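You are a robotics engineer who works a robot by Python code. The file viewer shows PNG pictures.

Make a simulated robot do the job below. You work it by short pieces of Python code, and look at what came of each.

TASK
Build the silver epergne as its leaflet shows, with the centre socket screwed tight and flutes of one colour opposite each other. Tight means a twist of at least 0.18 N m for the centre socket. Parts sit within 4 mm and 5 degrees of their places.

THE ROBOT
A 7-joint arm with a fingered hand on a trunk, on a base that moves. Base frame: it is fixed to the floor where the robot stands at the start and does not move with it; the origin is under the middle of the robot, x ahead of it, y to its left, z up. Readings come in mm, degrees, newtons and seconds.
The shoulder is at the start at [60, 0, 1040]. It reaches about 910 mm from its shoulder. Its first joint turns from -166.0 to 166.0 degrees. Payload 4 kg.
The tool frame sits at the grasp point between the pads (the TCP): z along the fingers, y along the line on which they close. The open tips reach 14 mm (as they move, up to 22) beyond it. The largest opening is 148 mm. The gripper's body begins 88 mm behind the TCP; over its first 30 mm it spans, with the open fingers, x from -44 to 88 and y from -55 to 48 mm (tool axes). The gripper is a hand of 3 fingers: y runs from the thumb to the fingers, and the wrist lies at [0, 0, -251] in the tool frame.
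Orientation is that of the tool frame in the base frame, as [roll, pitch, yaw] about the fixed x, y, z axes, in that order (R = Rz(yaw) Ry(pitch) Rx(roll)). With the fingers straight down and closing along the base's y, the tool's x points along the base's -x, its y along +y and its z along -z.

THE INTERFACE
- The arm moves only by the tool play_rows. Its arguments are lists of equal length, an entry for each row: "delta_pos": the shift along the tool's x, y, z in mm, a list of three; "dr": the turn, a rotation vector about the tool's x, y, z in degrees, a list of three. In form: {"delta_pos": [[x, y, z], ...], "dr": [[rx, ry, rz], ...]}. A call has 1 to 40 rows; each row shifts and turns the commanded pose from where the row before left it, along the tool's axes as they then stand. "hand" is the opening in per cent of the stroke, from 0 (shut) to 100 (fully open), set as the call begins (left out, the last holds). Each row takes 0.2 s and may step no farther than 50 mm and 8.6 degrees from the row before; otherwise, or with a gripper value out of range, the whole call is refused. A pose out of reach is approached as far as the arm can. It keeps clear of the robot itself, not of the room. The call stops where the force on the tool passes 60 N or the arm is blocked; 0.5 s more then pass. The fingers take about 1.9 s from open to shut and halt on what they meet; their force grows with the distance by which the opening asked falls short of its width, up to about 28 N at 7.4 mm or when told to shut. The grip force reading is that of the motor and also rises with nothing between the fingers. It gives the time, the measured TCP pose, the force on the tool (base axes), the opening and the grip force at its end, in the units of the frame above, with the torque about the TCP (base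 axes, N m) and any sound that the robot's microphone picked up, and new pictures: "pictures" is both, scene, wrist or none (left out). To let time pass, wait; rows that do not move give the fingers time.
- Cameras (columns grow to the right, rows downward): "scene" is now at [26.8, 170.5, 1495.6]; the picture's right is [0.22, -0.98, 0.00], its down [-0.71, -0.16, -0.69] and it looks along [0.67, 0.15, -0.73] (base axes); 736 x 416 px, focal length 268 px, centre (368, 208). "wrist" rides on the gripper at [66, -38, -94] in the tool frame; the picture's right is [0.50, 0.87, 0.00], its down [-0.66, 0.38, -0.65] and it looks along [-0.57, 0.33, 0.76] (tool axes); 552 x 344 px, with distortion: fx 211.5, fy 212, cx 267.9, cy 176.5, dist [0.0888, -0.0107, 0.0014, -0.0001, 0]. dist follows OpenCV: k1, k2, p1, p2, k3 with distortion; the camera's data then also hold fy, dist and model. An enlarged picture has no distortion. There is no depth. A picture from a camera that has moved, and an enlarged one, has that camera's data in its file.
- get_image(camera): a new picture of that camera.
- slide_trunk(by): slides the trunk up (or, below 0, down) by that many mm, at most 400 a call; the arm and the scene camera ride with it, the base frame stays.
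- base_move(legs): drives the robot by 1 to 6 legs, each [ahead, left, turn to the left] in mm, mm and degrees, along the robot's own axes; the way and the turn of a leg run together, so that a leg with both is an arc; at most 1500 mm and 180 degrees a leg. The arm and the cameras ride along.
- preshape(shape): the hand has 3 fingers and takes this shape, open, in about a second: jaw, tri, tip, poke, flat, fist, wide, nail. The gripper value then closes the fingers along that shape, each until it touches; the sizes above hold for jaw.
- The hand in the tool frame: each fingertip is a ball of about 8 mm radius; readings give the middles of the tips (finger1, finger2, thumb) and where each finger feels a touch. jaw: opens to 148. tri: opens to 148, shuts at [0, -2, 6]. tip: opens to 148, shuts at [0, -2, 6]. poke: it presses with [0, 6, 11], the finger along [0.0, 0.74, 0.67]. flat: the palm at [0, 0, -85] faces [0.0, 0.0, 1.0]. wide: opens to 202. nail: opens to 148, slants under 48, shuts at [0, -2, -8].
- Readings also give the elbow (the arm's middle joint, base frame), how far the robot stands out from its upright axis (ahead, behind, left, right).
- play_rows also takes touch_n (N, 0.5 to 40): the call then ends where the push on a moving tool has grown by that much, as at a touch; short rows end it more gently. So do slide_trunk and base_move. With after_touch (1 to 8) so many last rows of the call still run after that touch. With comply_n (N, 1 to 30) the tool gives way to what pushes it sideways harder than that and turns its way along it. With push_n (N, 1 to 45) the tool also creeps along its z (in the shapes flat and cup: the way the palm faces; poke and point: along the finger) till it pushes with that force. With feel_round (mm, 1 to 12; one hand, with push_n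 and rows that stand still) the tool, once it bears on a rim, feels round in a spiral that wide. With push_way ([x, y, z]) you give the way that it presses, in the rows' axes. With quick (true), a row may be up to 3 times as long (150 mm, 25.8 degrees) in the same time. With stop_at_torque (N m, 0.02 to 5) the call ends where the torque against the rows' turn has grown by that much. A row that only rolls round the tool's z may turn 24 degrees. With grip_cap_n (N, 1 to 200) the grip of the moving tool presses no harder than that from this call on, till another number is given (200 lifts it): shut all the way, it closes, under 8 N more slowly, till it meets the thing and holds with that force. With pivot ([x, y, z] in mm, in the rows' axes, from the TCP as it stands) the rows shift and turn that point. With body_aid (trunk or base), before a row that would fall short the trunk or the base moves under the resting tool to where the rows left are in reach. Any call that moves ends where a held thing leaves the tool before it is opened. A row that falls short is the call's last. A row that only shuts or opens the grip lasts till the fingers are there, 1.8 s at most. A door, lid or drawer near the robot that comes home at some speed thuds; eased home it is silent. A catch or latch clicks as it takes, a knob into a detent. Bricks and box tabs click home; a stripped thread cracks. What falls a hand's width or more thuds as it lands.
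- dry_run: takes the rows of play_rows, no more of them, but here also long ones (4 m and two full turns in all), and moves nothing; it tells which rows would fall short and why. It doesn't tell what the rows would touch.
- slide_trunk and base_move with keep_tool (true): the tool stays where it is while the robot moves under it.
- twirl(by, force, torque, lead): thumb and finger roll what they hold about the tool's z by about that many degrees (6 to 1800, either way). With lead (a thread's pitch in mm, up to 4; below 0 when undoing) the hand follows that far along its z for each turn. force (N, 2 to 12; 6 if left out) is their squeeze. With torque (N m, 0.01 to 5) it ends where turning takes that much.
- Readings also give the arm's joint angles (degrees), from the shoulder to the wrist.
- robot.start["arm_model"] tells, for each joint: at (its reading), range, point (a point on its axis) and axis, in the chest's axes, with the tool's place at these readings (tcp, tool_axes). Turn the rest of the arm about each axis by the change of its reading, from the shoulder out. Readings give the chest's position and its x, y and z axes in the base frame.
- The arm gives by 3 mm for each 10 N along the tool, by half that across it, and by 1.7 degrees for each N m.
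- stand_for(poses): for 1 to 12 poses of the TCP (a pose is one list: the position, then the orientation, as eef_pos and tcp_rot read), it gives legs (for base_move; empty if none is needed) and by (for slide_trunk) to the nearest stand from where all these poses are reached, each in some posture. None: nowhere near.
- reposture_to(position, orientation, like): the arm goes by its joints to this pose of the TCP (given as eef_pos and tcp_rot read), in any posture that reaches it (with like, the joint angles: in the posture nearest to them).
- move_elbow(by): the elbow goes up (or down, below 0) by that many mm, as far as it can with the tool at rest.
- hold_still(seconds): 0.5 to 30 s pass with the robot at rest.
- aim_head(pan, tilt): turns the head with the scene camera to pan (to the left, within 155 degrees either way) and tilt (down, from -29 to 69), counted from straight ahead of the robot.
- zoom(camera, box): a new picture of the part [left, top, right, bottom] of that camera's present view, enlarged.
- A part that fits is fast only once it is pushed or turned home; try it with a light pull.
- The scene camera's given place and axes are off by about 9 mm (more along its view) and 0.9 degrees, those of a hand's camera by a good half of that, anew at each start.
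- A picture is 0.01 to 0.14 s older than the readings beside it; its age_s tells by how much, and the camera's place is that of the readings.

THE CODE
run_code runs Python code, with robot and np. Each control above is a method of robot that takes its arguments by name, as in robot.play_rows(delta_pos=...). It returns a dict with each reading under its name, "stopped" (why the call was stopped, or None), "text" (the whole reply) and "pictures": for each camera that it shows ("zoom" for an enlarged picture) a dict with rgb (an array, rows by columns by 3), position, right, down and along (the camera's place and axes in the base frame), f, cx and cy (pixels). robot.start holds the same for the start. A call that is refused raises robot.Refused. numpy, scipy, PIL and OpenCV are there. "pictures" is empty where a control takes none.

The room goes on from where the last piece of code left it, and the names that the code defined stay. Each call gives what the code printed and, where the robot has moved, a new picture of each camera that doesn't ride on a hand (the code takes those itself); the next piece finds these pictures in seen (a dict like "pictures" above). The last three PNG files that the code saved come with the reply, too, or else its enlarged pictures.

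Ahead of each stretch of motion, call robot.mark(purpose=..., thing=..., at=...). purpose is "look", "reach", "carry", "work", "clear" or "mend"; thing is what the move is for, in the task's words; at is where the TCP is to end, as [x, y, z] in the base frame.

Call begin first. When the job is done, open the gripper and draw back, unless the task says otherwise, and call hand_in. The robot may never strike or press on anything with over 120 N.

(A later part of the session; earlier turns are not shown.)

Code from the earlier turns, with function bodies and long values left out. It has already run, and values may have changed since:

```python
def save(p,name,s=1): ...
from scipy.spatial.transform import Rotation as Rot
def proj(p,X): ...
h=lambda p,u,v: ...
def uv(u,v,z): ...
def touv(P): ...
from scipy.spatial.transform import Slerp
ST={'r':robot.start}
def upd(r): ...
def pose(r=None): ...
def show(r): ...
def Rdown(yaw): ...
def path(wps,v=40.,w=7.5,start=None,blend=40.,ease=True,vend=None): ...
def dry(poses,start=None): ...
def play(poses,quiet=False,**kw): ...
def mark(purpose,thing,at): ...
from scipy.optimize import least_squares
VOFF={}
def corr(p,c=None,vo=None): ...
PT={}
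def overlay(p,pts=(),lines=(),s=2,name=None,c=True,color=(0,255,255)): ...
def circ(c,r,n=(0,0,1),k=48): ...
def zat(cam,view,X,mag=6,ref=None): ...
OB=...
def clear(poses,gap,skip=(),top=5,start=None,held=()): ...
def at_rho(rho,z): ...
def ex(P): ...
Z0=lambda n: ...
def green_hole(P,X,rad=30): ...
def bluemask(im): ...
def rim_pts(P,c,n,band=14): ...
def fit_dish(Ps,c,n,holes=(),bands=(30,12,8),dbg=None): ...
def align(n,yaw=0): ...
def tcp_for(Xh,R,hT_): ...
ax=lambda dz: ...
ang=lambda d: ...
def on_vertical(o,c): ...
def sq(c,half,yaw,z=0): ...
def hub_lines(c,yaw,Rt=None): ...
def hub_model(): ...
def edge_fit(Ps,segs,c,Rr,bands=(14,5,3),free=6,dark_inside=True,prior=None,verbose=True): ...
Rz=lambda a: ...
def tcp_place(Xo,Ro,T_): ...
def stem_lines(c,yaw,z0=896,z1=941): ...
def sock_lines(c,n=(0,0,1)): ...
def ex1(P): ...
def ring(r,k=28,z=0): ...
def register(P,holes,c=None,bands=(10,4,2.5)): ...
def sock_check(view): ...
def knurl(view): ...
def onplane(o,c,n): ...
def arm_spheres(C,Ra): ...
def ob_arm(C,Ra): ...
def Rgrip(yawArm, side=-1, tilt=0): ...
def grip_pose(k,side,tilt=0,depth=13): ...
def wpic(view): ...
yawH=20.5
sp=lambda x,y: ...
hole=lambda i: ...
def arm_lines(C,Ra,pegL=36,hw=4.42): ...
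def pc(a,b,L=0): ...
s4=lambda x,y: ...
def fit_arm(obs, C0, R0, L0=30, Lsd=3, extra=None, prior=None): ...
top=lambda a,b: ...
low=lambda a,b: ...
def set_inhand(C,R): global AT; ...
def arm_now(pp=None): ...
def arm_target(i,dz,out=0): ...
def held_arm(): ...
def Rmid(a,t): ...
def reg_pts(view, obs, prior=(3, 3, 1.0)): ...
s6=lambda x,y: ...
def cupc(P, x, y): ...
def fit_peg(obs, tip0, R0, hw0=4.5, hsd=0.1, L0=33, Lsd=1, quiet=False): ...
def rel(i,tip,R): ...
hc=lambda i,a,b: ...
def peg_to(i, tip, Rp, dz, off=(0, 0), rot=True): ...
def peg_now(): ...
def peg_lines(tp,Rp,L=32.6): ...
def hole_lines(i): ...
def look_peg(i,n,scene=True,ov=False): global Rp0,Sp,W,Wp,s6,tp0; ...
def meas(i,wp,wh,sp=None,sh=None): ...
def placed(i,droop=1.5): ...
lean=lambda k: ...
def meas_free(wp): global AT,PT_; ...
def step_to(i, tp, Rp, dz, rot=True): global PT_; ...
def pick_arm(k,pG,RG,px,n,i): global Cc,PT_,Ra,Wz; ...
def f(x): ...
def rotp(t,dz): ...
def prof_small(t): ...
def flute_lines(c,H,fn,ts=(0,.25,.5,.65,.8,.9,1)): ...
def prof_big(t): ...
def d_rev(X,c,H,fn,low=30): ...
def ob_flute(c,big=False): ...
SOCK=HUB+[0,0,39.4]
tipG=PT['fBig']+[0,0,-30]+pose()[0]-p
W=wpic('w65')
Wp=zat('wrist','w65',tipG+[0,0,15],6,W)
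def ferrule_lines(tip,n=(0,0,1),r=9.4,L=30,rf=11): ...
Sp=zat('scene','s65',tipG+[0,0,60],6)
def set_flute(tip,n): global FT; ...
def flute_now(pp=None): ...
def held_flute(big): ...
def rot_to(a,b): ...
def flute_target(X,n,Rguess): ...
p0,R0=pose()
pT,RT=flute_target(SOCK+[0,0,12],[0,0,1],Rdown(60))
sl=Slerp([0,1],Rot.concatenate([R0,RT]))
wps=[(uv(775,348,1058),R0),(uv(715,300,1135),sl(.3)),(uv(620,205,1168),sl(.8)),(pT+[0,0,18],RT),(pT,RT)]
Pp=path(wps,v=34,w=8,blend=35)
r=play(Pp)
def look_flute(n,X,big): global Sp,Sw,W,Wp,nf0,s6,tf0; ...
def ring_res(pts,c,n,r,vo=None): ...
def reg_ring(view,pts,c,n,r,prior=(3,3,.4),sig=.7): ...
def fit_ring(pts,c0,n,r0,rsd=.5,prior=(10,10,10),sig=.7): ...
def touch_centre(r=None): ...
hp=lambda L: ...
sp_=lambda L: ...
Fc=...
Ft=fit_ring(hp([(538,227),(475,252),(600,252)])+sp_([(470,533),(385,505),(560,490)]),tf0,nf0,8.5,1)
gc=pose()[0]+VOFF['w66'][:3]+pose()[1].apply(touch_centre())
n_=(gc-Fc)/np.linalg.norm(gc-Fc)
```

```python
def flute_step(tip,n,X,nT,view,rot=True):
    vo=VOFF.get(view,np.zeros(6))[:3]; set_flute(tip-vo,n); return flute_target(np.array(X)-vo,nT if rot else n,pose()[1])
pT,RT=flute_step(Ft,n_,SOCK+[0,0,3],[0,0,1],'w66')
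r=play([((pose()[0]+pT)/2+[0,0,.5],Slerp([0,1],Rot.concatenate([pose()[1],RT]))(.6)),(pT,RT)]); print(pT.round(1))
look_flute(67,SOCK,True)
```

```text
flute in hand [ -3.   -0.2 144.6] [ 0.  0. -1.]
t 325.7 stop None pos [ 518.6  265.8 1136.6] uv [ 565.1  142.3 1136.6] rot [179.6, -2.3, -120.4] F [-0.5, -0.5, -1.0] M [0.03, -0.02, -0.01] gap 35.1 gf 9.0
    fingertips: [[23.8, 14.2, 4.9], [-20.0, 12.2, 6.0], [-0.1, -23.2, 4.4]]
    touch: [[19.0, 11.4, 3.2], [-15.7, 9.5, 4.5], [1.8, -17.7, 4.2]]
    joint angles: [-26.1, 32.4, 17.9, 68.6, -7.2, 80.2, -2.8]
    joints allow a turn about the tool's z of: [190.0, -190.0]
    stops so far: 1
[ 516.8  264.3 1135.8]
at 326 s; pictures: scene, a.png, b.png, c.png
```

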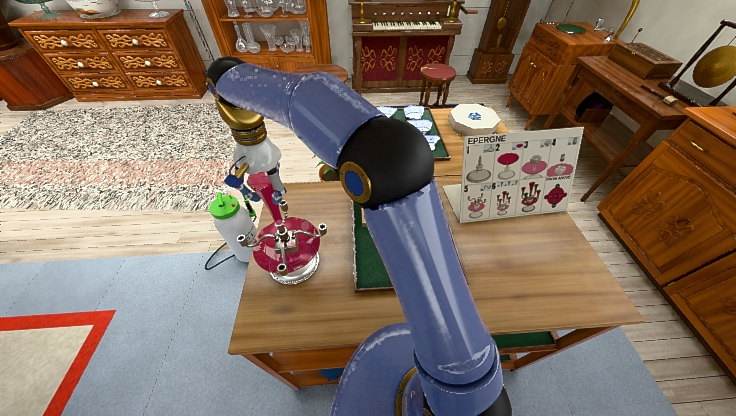

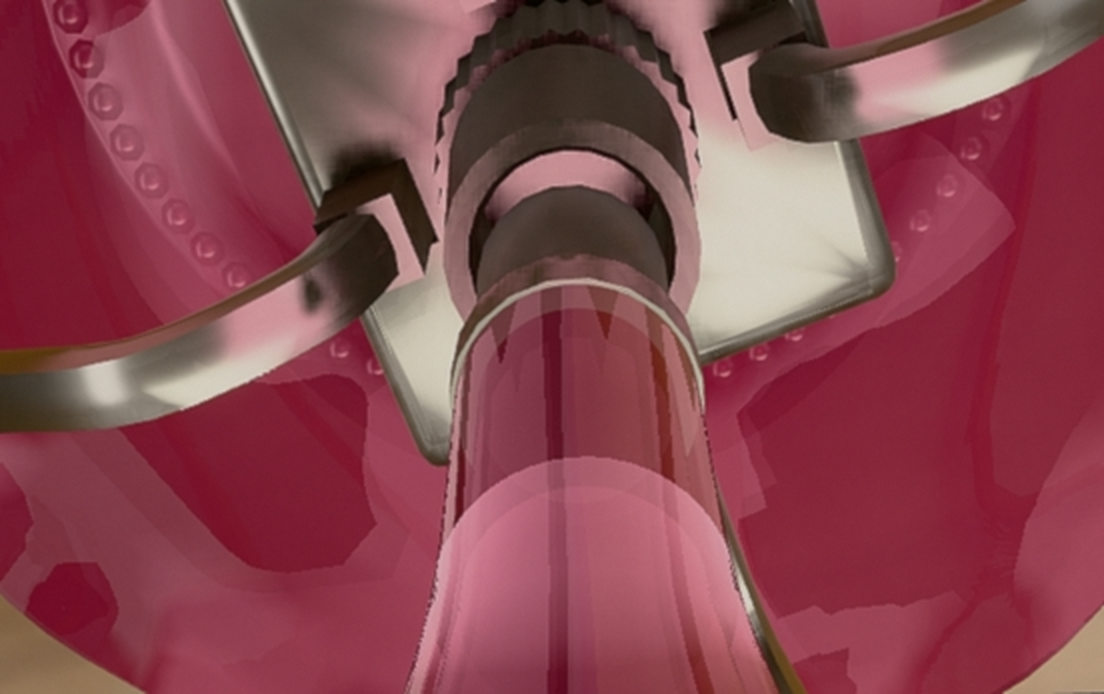

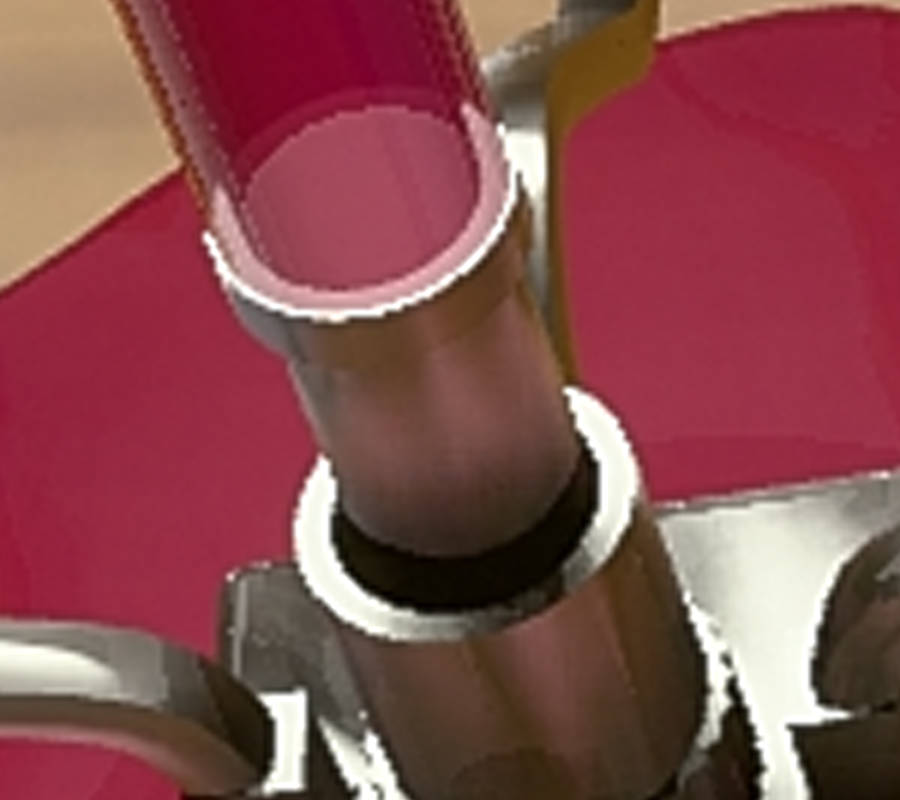

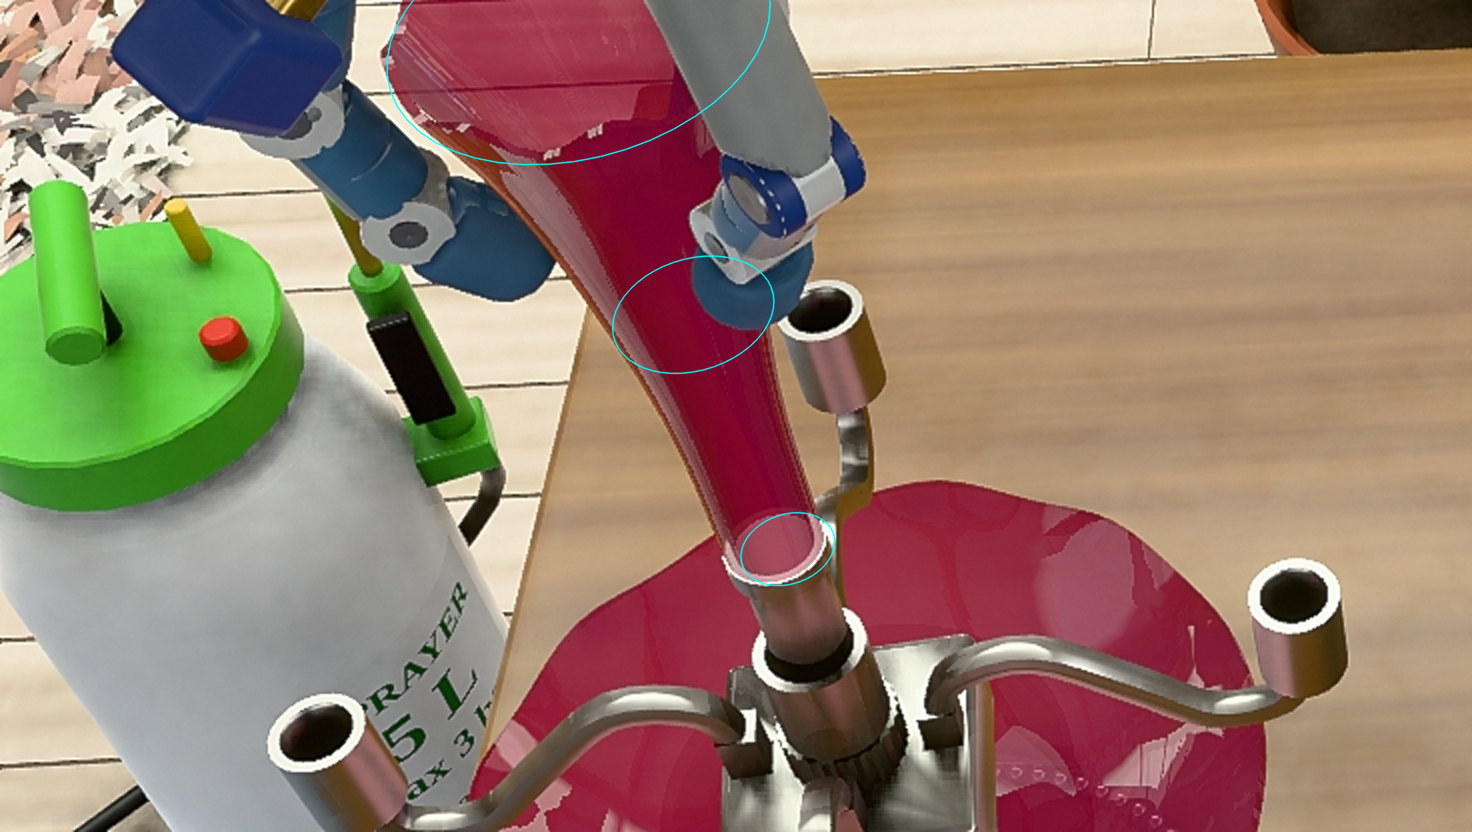

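```python
def meas_flute(X,nX,rX,wr,sr,wf,sf,wt,st,rf,rt):
    reg_ring(Wp['view'],hp(wr),X,nX,rX)
    if sr: reg_ring(Sp['view'],sp_(sr),X,nX,rX,prior=(1,1,.3))
    Fc=fit_ring(hp(wf)+sp_(sf),tf0+nf0*32,nf0,rf,.1)
    gc=pose()[0]+VOFF[Wp['view']][:3]+pose()[1].apply(touch_centre()); n_=(gc-Fc)/np.linalg.norm(gc-Fc)
    Ft=fit_ring(hp(wt)+sp_(st),Fc-n_*32,n_,rt,.15,prior=(5,5,1))
    print('ferrule top',touv(Fc-X).round(2),'tip',touv(Ft-X).round(2),'grip',touv(gc-X).round(1),'lean deg',np.degrees(touv(n_)[:2]).round(2),'by ends',np.degrees(touv(Fc-Ft)[:2]/32).round(1))
    return Ft,n_,Fc
Ft,n_,Fc=meas_flute(SOCK,[0,0,1],12.45,[(572,120),(443,250),(701,250),(480,157),(662,155)],[(294,532),(641,478),(425,641),(560,602)],
 [(577,279),(451,400),(704,400),(486,318),(669,316)],[(205,240),(518,170),(325,321),(440,282)],[(572,186),(509,211),(634,211)],[(450,556),(360,527),(545,508)],10.9,8.46)
```

```text
w67 off [0.1 0.6 0. ] dr -0.0 res [-0.9 -0.2 -0.2  0.6  0.7]
s67 off [-0.  -0.3 -0. ] dr 0.19 res [ 0.3  0.4 -0.  -0.2]
ring r 10.9 sd [0.1 0.2 0.4 0.1] res [-0.4 -0.  -0.5 -0.1  0.2  1.1  0.6  1.1 -0.6]
ring r 8.46 sd [0.1 0.2 0.5 0.1] res [-0.5  0.4  0.   0.5  0.4 -0.6]
ferrule top [ 0.5  1.5 35.8] tip [0.2 0.7 4.1] grip [  2.4   3.4 143.3] lean deg [1. 1.] by ends [0.4 1.5]
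at 326 s; pictures: none, as the robot has not moved
```

```python
pT,RT=flute_step(Ft,n_,SOCK+[0,0,3]+uv(-.1,-.2,0),[0,0,1],'w67',rot=False)
r=play([(pT,RT)]+[(pT+[0,0,-d],RT) for d in(1.5,3.5,6,9)],touch_n=2)
look_flute(68,SOCK,True)
```

```text
flute in hand [  0.3   0.3 144.4] [ 0.  0. -1.]
t 327.2 stop None pos [ 518.5  265.  1126.7] uv [ 564.8  141.6 1126.7] rot [179.6, -2.3, -120.4] F [0.3, 0.0, -0.6] M [0.0, -0.01, -0.06] gap 35.1 gf 9.8
    fingertips: [[23.8, 14.2, 4.9], [-20.0, 12.2, 6.0], [-0.1, -23.2, 4.4]]
    touch: [[18.9, 12.2, 4.0], [-16.2, 10.0, 4.7], [2.3, -18.1, 4.4]]
    joint angles: [-26.0, 32.4, 17.9, 70.2, -7.3, 78.5, -2.7]
    joints allow a turn about the tool's z of: [190.0, -190.0]
    stops so far: 1
at 327 s; pictures: scene, a.png, b.png, c.png
```

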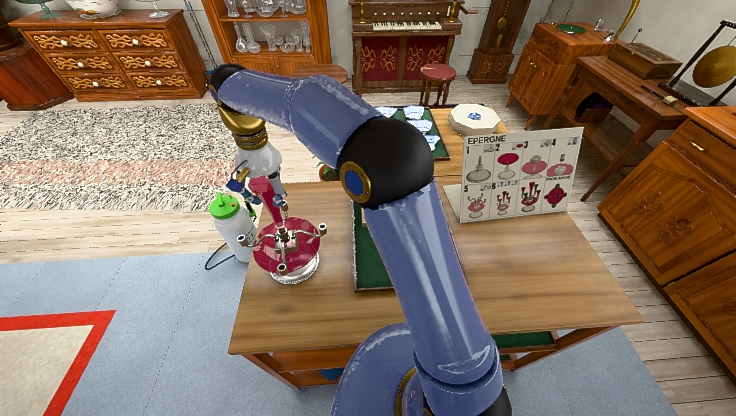

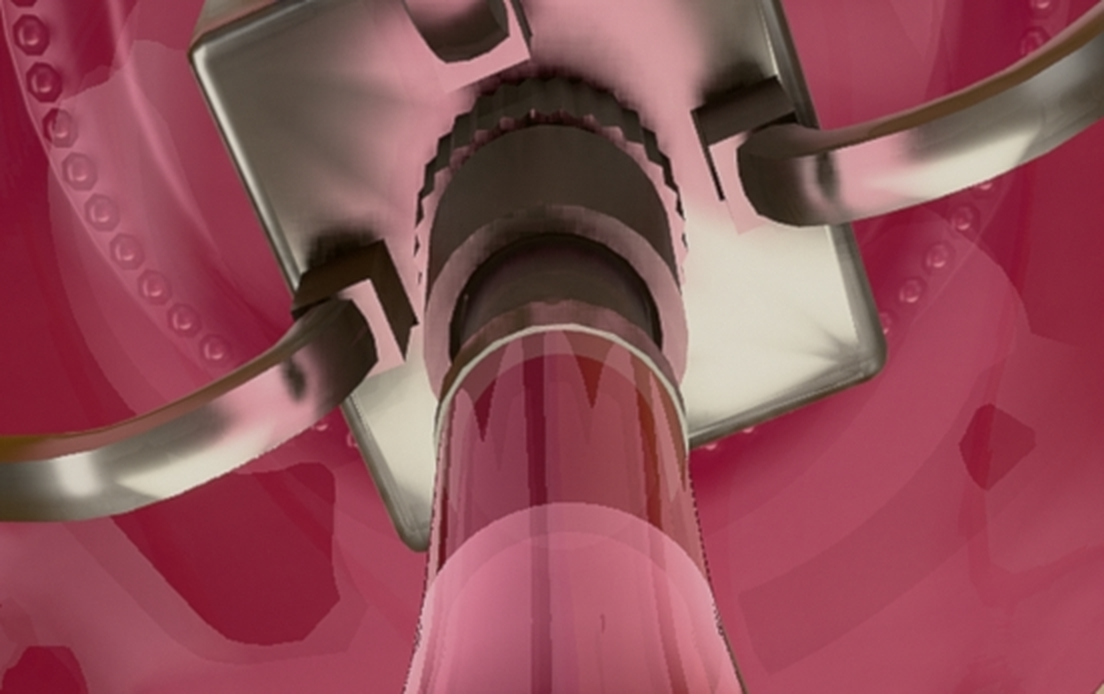

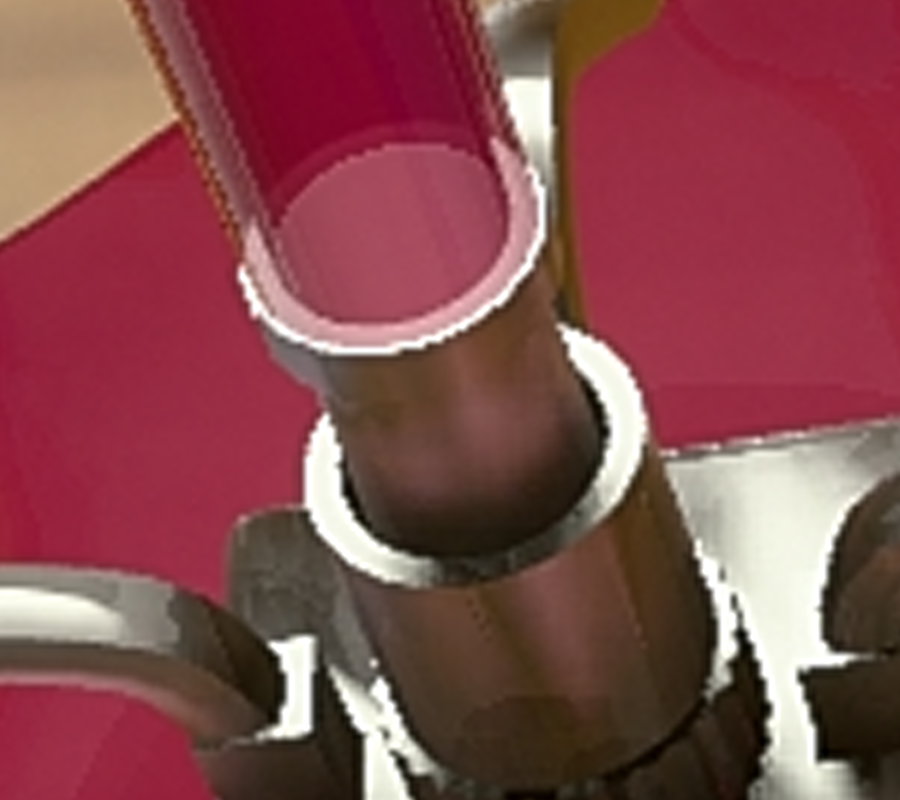

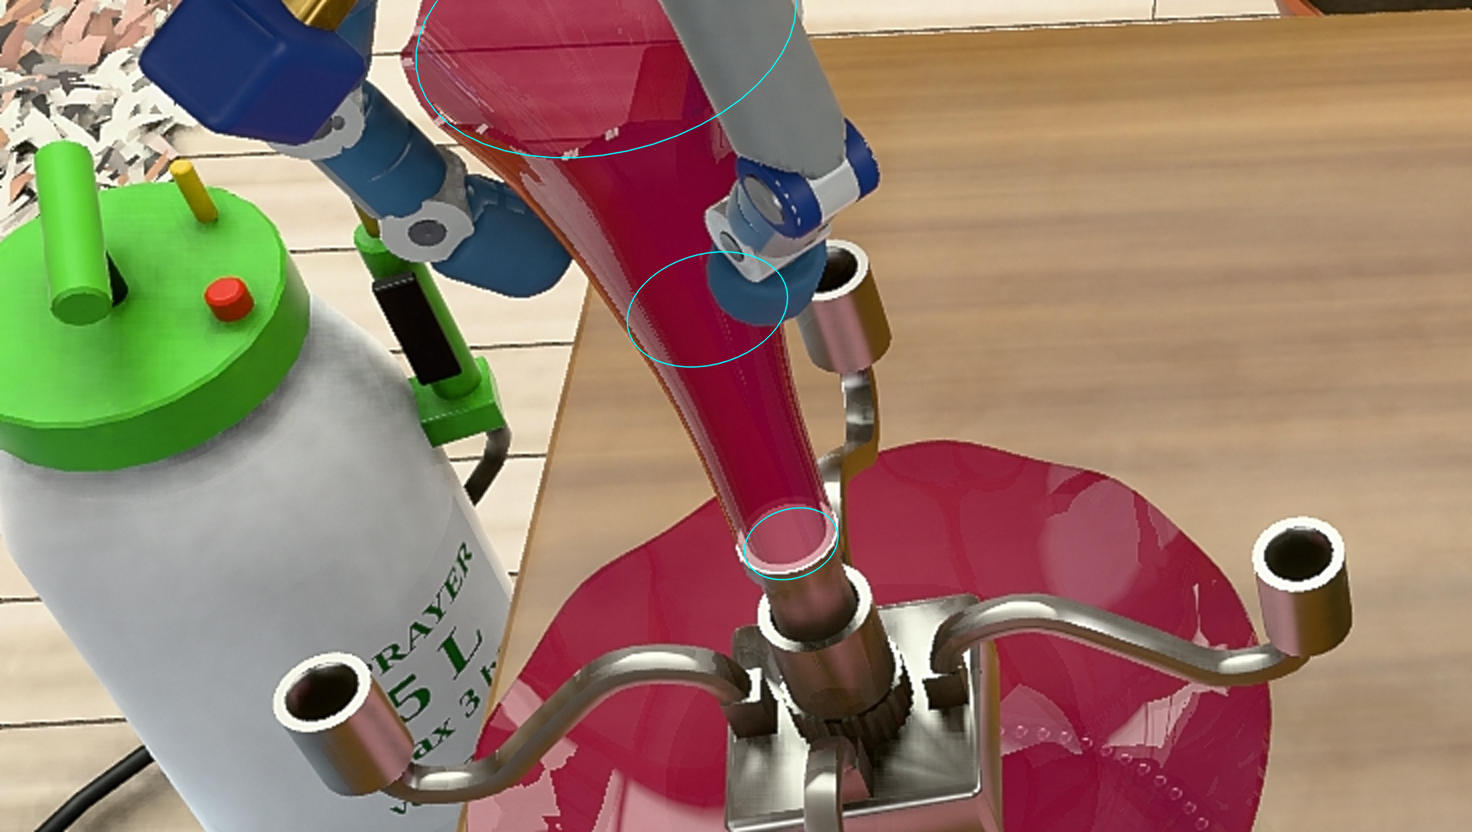

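```python
p,R=pose()
r=play([(p+uv(-1.2,-1.6,0)*min(d/12,1)+[0,0,-d],R) for d in(3,7,11,14,16,18,20,22,24)],touch_n=2.5)
print('tip rel socket top',flute_now()[0][2]-SOCK[2])
look_flute(69,SOCK,True)
```

```text
t 329.2 stop stopped in row 7: the force on the tool changed by as much as was asked; the commanded pose now lies on the row's line, as far along as the tool got pos [ 517.6  263.9 1109.5] uv [ 563.7  140.7 1109.5] rot [179.5, -2.3, -120.4] F [0.2, -0.3, -0.9] M [0.02, 0.01, 0.01] gap 35.8 gf 9.5
    fingertips: [[23.8, 14.2, 4.9], [-20.0, 12.2, 6.0], [-0.1, -23.2, 4.4]]
    touch: [[19.4, 11.4, 3.7], [-15.5, 9.8, 4.0], [2.0, -18.0, 3.5]]
    joint angles: [-26.1, 32.7, 17.8, 72.7, -7.4, 75.7, -2.4]
    joints allow a turn about the tool's z of: [190.0, -190.0]
    stops so far: 1
    stopped in row 7: the force on the tool changed by as much as was asked; the commanded pose now lies on the row's line, as far along as the tool got
tip rel socket top -23.010362423567358
at 329 s; pictures: scene, a.png, b.png, c.png
```

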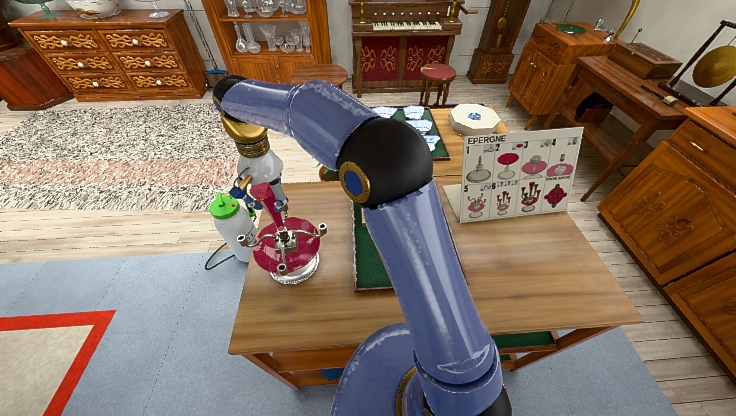

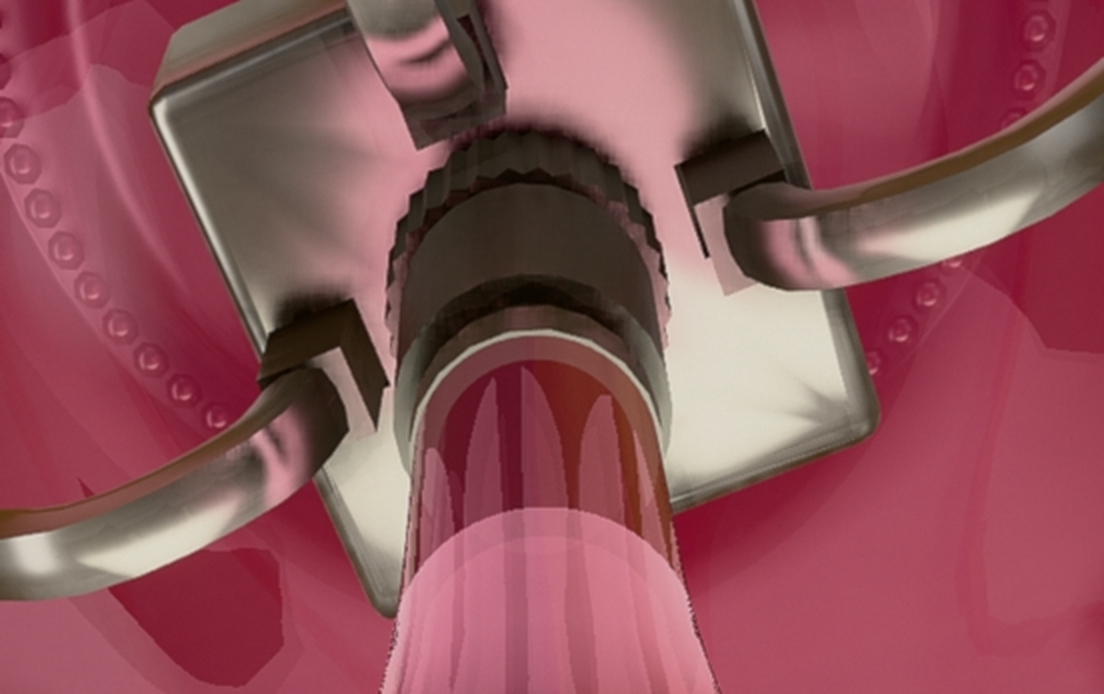

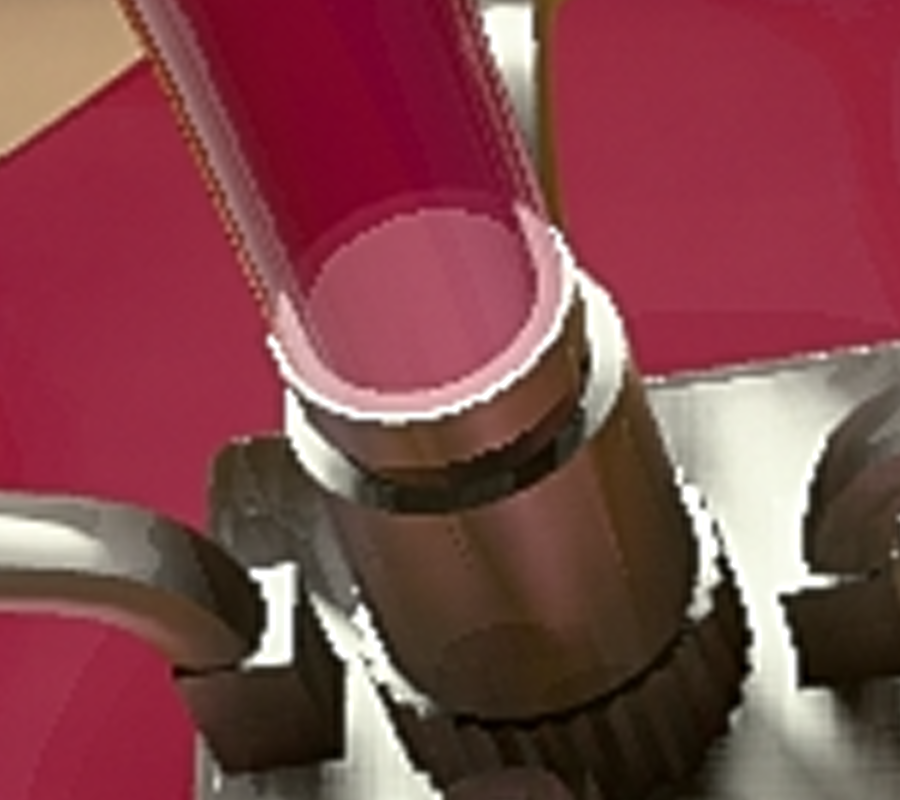

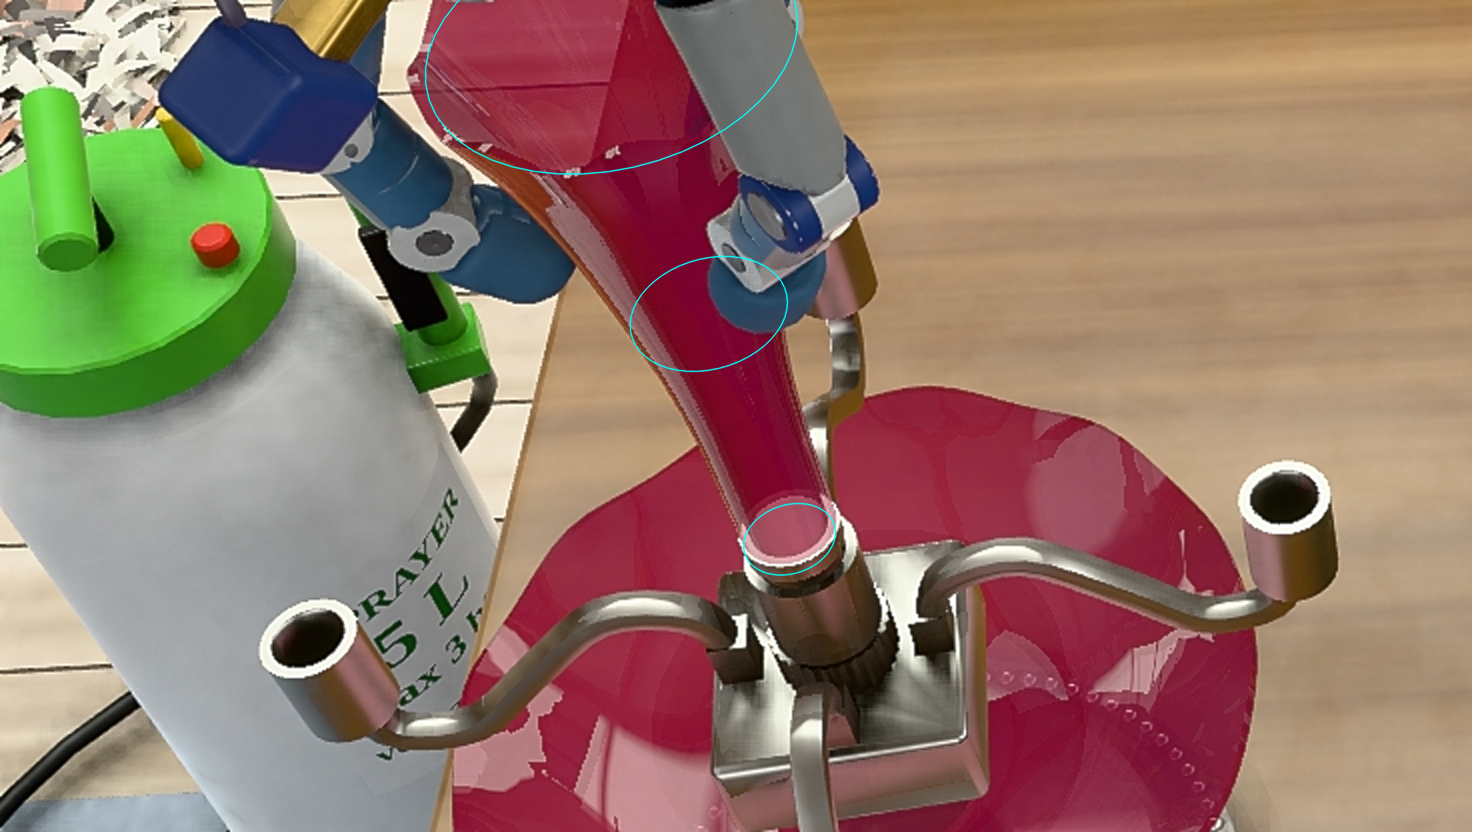

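```python
p,R=pose(); mark('work','tall red flute',p+[0,0,-2])
r=play([(p+[0,0,-d],R) for d in(1.2,2.4,2.4,2.4)])
look_flute(70,SOCK,True)
```

```text
t 330.1 stop None pos [ 516.6  261.9 1108.6] uv [ 562.3  139.  1108.6] rot [179.4, -2.3, -120.4] F [-0.3, -0.2, 4.3] M [0.03, 0.0, -0.05] gap 35.8 gf 8.9
    mean force: [0.06, 0.15, 4.64]
    fingertips: [[23.8, 14.2, 4.9], [-18.9, 11.9, 4.7], [-0.1, -23.2, 4.4]]
    touch: [[18.5, 12.2, 3.5], [-15.2, 10.0, 3.9], [2.2, -17.6, 3.8]]
    joint angles: [-26.1, 32.6, 17.8, 73.0, -7.4, 75.3, -2.3]
    joints allow a turn about the tool's z of: [190.0, -190.0]
    stops so far: 1
at 330 s; pictures: scene, a.png, b.png, c.png
```

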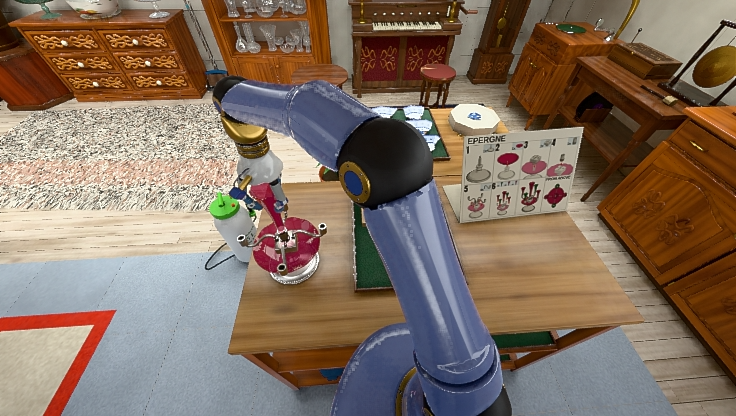

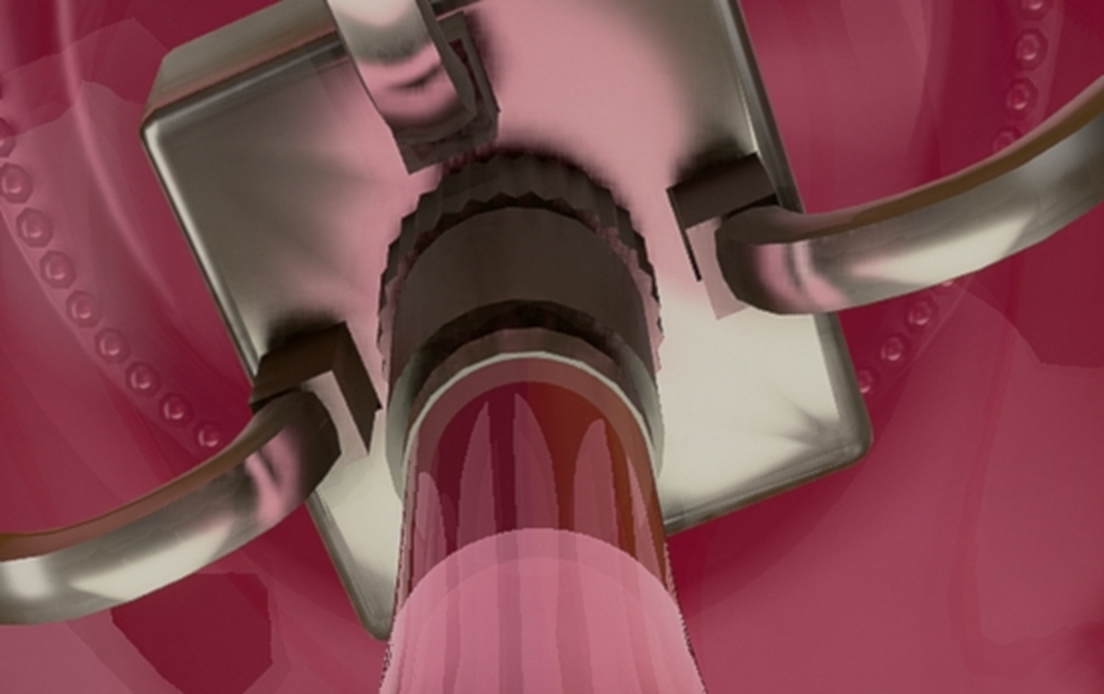

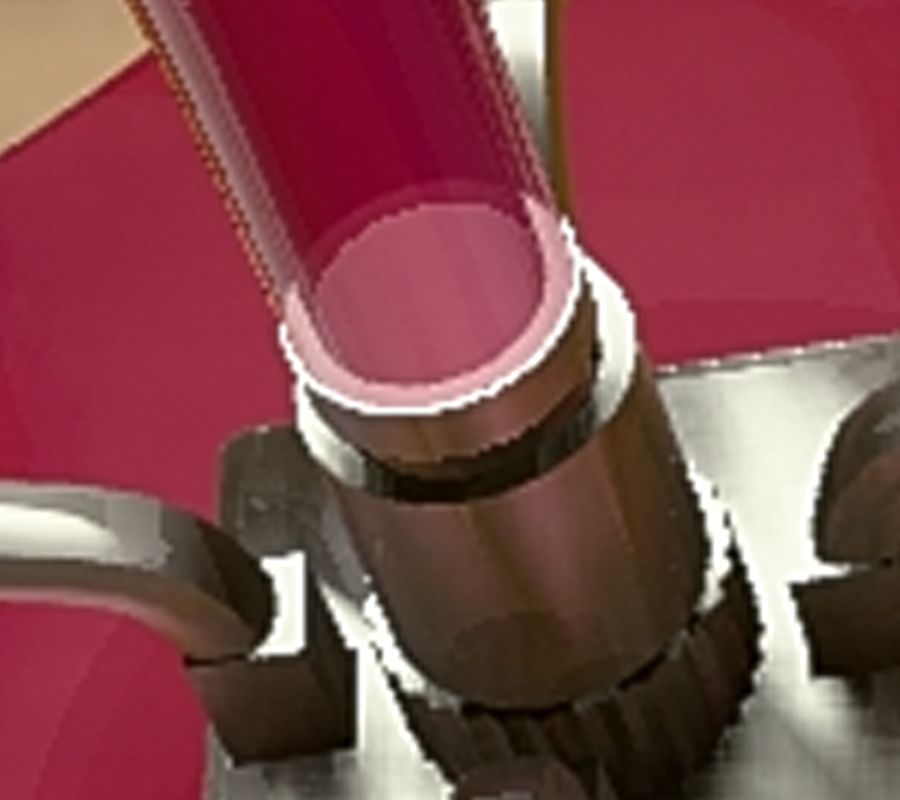

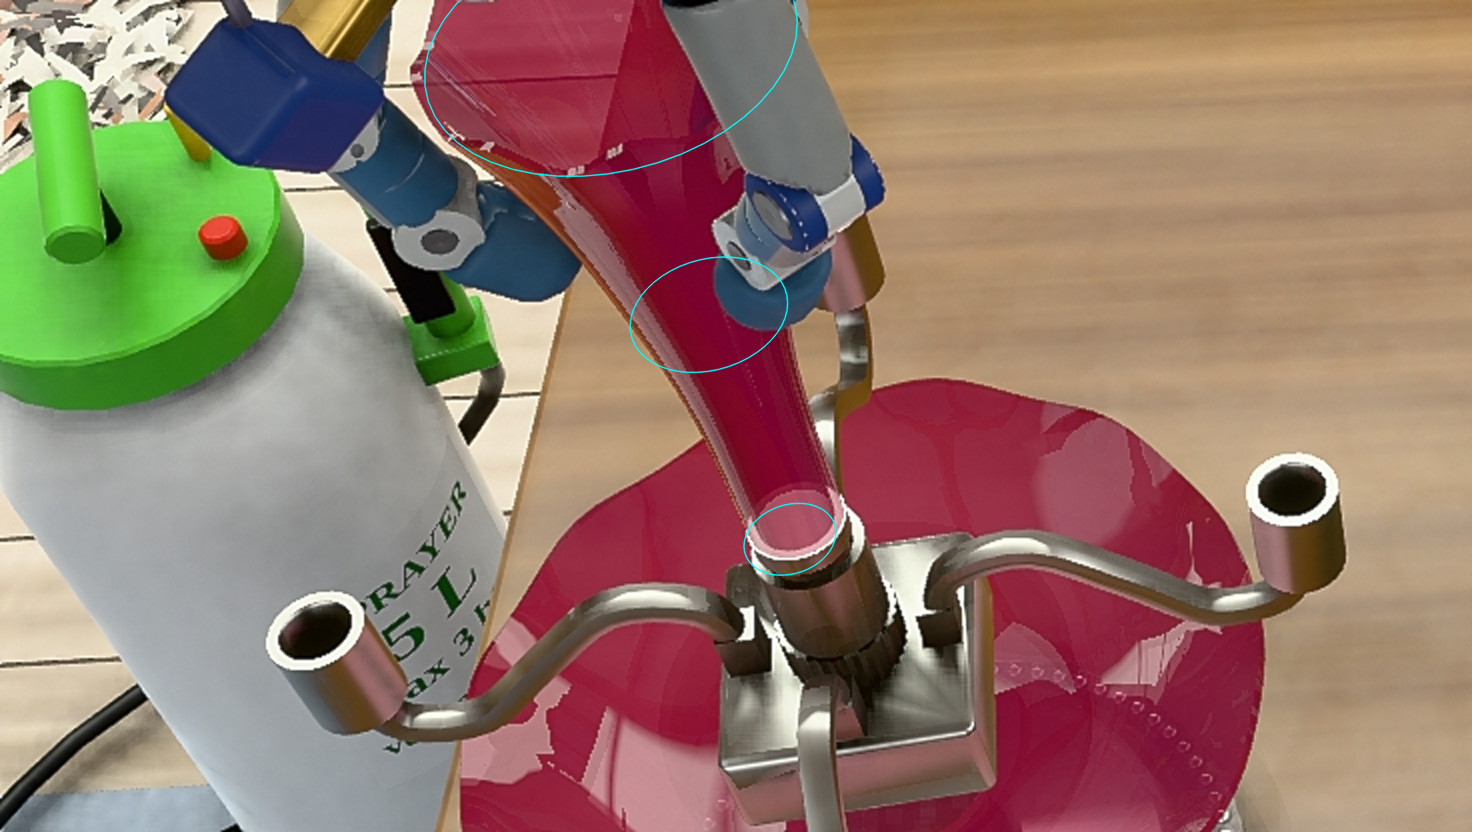

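```python
BIGc=SOCK+[0,0,9]; OB['big']=ob_flute(BIGc,True)
def placed(i,droop=2.0):
    Ro=Rz(yawH+90*i)*Rot.from_euler('y',droop,degrees=True); return hole(i)+[0,0,12.7]+Ro.apply([84.6,0,24.4]),Ro
CUP={i:(placed(i)[0],placed(i)[1].apply([0,0,1])) for i in range(4)}
overlay(Sp,lines=sum([arm_lines(*placed(i),13)[:3] for i in range(4)],[]),s=2,name='a.png')
SH=uv(906,-270,1138.5)
def wrist_d(p,R): return np.linalg.norm(p+R.apply([0,0,-251])-SH)
def fgrip(k,y,tilt=0,D=42):
    c=PT[k]+[0,0,79-D]; d=c-SH; d[2]=0; d/=np.linalg.norm(d)
    R=Rot.from_rotvec(np.cross([0,0,-1.],d)*np.radians(tilt))*Rdown(y); return c-R.apply([0,0,6]),R
PLAN=[('fR1',-45,0,1,-39.5),('fG2',13,0,2,50.5),('fR2',77,4,3,20.5),('fG1',100,13,0,110.5)]
OBs=dict(OB)
for k,y,tl,i,y2 in PLAN:
    pG,RG=fgrip(k,y,tl); print(k,touv(pG).round(1),'wrist',wrist_d(pG,RG).round(),wrist_d(pG+[0,0,62],RG).round())
    clear([(pG+[0,0,z],RG) for z in(50,40,30,20,10,0)],68,start=(pG+[0,0,62],RG),top=4)
    OB.pop(k); FT=(RG.inv().apply(PT[k]-[0,0,31]-pG),RG.inv().apply([0,0,1.]))
    C,n=CUP[i]; Rg=Rz(y2-y)*RG; pT,RT=flute_target(C-n*22,n,Rg); print('  place',touv(pT).round(1),'wrist',wrist_d(pT,RT).round(),wrist_d(pT+[0,0,62],RT).round())
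    OB['p%d'%i]=ob_flute(C+n*9+n*[1,1,0]*60)
    clear([(pT+n*z,RT) for z in(10,20,30,40,50,62)],68,start=(pT,RT),top=4)
OB.clear(); OB.update(OBs)
```

```text
fR1 [796.6 285.8 904.2] wrist 567.0 572.0
clear [((8.5, 'f2', 2), 'fR1'), ((27.6, 'f2', 6), 'fG2'), ((42.7, 'f1', 6), 'rack1'), ((46.3, 'f1', 6), 'fG1')]
  place [ 545.5  247.  1035. ] wrist 655.0 671.0
clear [((8.1, 'f2', 5), 'p1'), ((39.1, 'palm', 1), 'big'), ((48.8, 'f2', 1), 'armP1'), ((84.3, 'f2', 1), 'sock')]
fG2 [866.2 321.  903.6] wrist 593.0 597.0
clear [((8.5, 'th', 2), 'fG2'), ((26.4, 'f1', 4), 'fR2'), ((42.3, 'f1', 6), 'fG1'), ((43.5, 'th', 6), 'rack2')]
  place [ 451.5  124.4 1035. ] wrist 625.0 643.0
clear [((8.1, 'f2', 5), 'p2'), ((39.1, 'palm', 1), 'big'), ((48.8, 'f2', 1), 'armP2'), ((66.2, 'f2', 1), 'p1')]
fR2 [865.5 390.6 904.5] wrist 645.0 649.0
clear [((8.4, 'f2', 2), 'fR2'), ((32.3, 'f2', 6), 'fG1'), ((44.9, 'f1', 6), 'rack1'), ((45.5, 'th', 6), 'rack2')]
  place [ 573.7   30.2 1035. ] wrist 468.0 491.0
clear [((8.1, 'f2', 4), 'p3'), ((44.1, 'palm', 1), 'big'), ((47.5, 'f1', 1), 'armP3'), ((65.7, 'f1', 1), 'p2')]
fG1 [795.4 423.6 904.1] wrist 646.0 650.0
clear [((7.5, 'f2', 3), 'fG1'), ((36.4, 'f1', 6), 'rack1'), ((43.6, 'th', 6), 'rack2'), ((48.8, 'f1', 6), 'trayN')]
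  place [ 668.5  151.7 1034.8] wrist 448.0 471.0
clear [((7.2, 'f2', 4), 'p0'), ((42.6, 'f1', 1), 'armP0'), ((47.6, 'palm', 1), 'big'), ((62.5, 'f1', 1), 'p3')]
at 330 s; pictures: a.png
```

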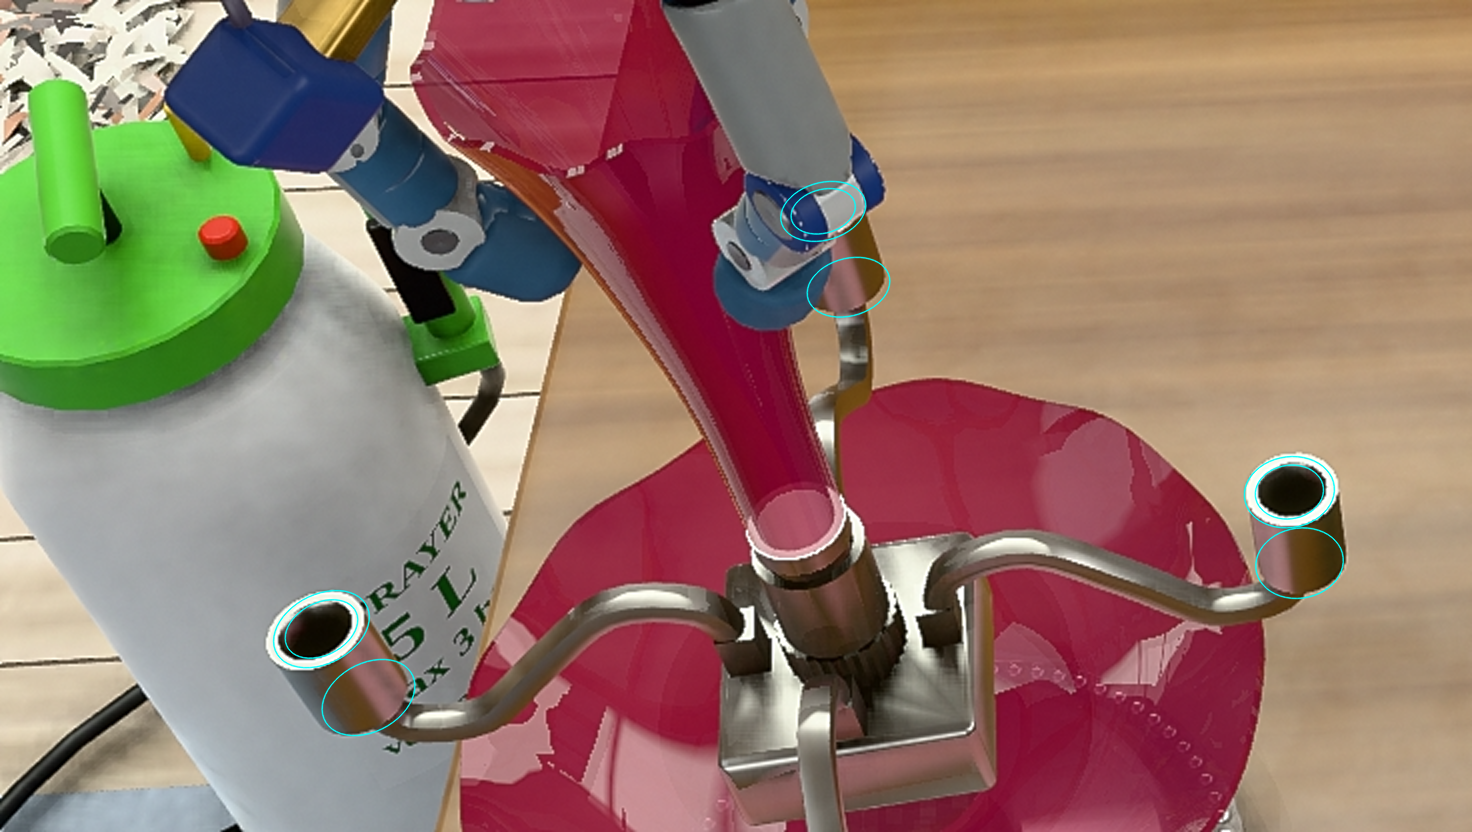

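```python
def fgrip(k,y,tilt=0,D=42,dirn=None):
    c=PT[k]+[0,0,79-D]; d=c-SH if dirn is None else uv(np.cos(np.radians(dirn)),np.sin(np.radians(dirn)),0); d[2]=0; d/=np.linalg.norm(d)
    R=Rot.from_rotvec(np.cross([0,0,-1.],d)*np.radians(tilt))*Rdown(y); return c-R.apply([0,0,6]),R
pG,RG=fgrip('fR1',-42,5,dirn=140)
p0,R0=pose(); sl=Slerp([0,1],Rot.concatenate([R0,RG]))
up=[(p0,R0)]*4+[(p0+uv(-1,0,z),R0) for z in(8,28,52,72)]
clear(up[3:],92,top=2)
wps=[(p0+uv(45,20,82),sl(.08)),(uv(700,215,1150),sl(.45)),(pG+[0,0,105]+uv(-8,-6,0),RG),(pG+[0,0,60],RG)]
Pp=path(wps,v=42,w=8,blend=30,start=up[-1]); clear(Pp,70,top=3,start=up[-1]); print(dry(up+Pp)[:120])
```

```text
clear [((6.5, 'f1', 1), 'big'), ((106.7, 'f2', 1), 'armP1')]
clear [((13.2, 'f2', 16), 'fR1'), ((15.4, 'f1', 1), 'big'), ((30.2, 'f2', 16), 'fG2')]
every row is in reach
fingertips at the last pose, as now bent (base frame): [[704.0, 485.0, 960.0], [735.0, 455.0, 957.
at 330 s; pictures: scene
```

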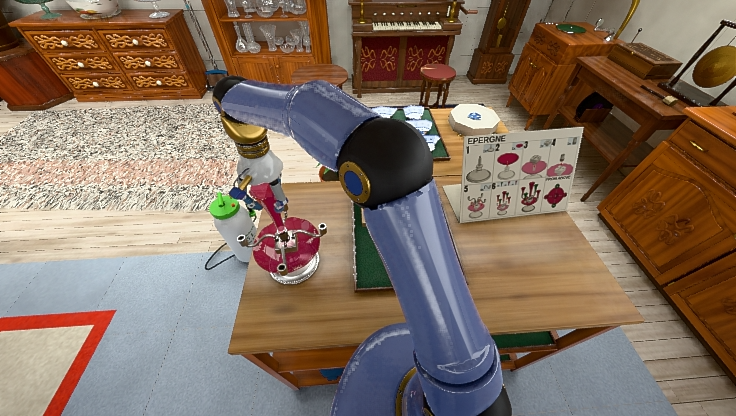

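```python
mark('clear','tall red flute',p0+[0,0,72])
r=upd(robot.play_rows(**Z0(4),hand=68)); show(r)
W=wpic('w71'); overlay(W,lines=flute_lines(BIGc,154.5,prof_big,(0,1)),s=2,name='a.png')
Sp=zat('scene','s71',BIGc+[0,0,80],5); overlay(Sp,lines=flute_lines(BIGc,154.5,prof_big,(0,.5,1)),s=2,name='b.png')
```

```text
t 333.4 stop None pos [ 516.4  262.  1108.6] uv [ 562.1  139.1 1108.6] rot [179.5, -2.3, -120.4] F [0.4, -0.1, 0.8] M [0.01, 0.01, -0.01] gap 99.8 gf 0.1
    mean force: [0.05, 0.13, 0.3]
    fingertips: [[51.1, 28.5, 5.6], [-50.3, 29.2, 5.7], [0.7, -57.8, 5.5]]
    joint angles: [-26.1, 32.7, 17.8, 72.9, -7.4, 75.5, -2.3]
    joints allow a turn about the tool's z of: [190.0, -190.0]
    stops so far: 1
at 333 s; pictures: scene, a.png, b.png
```

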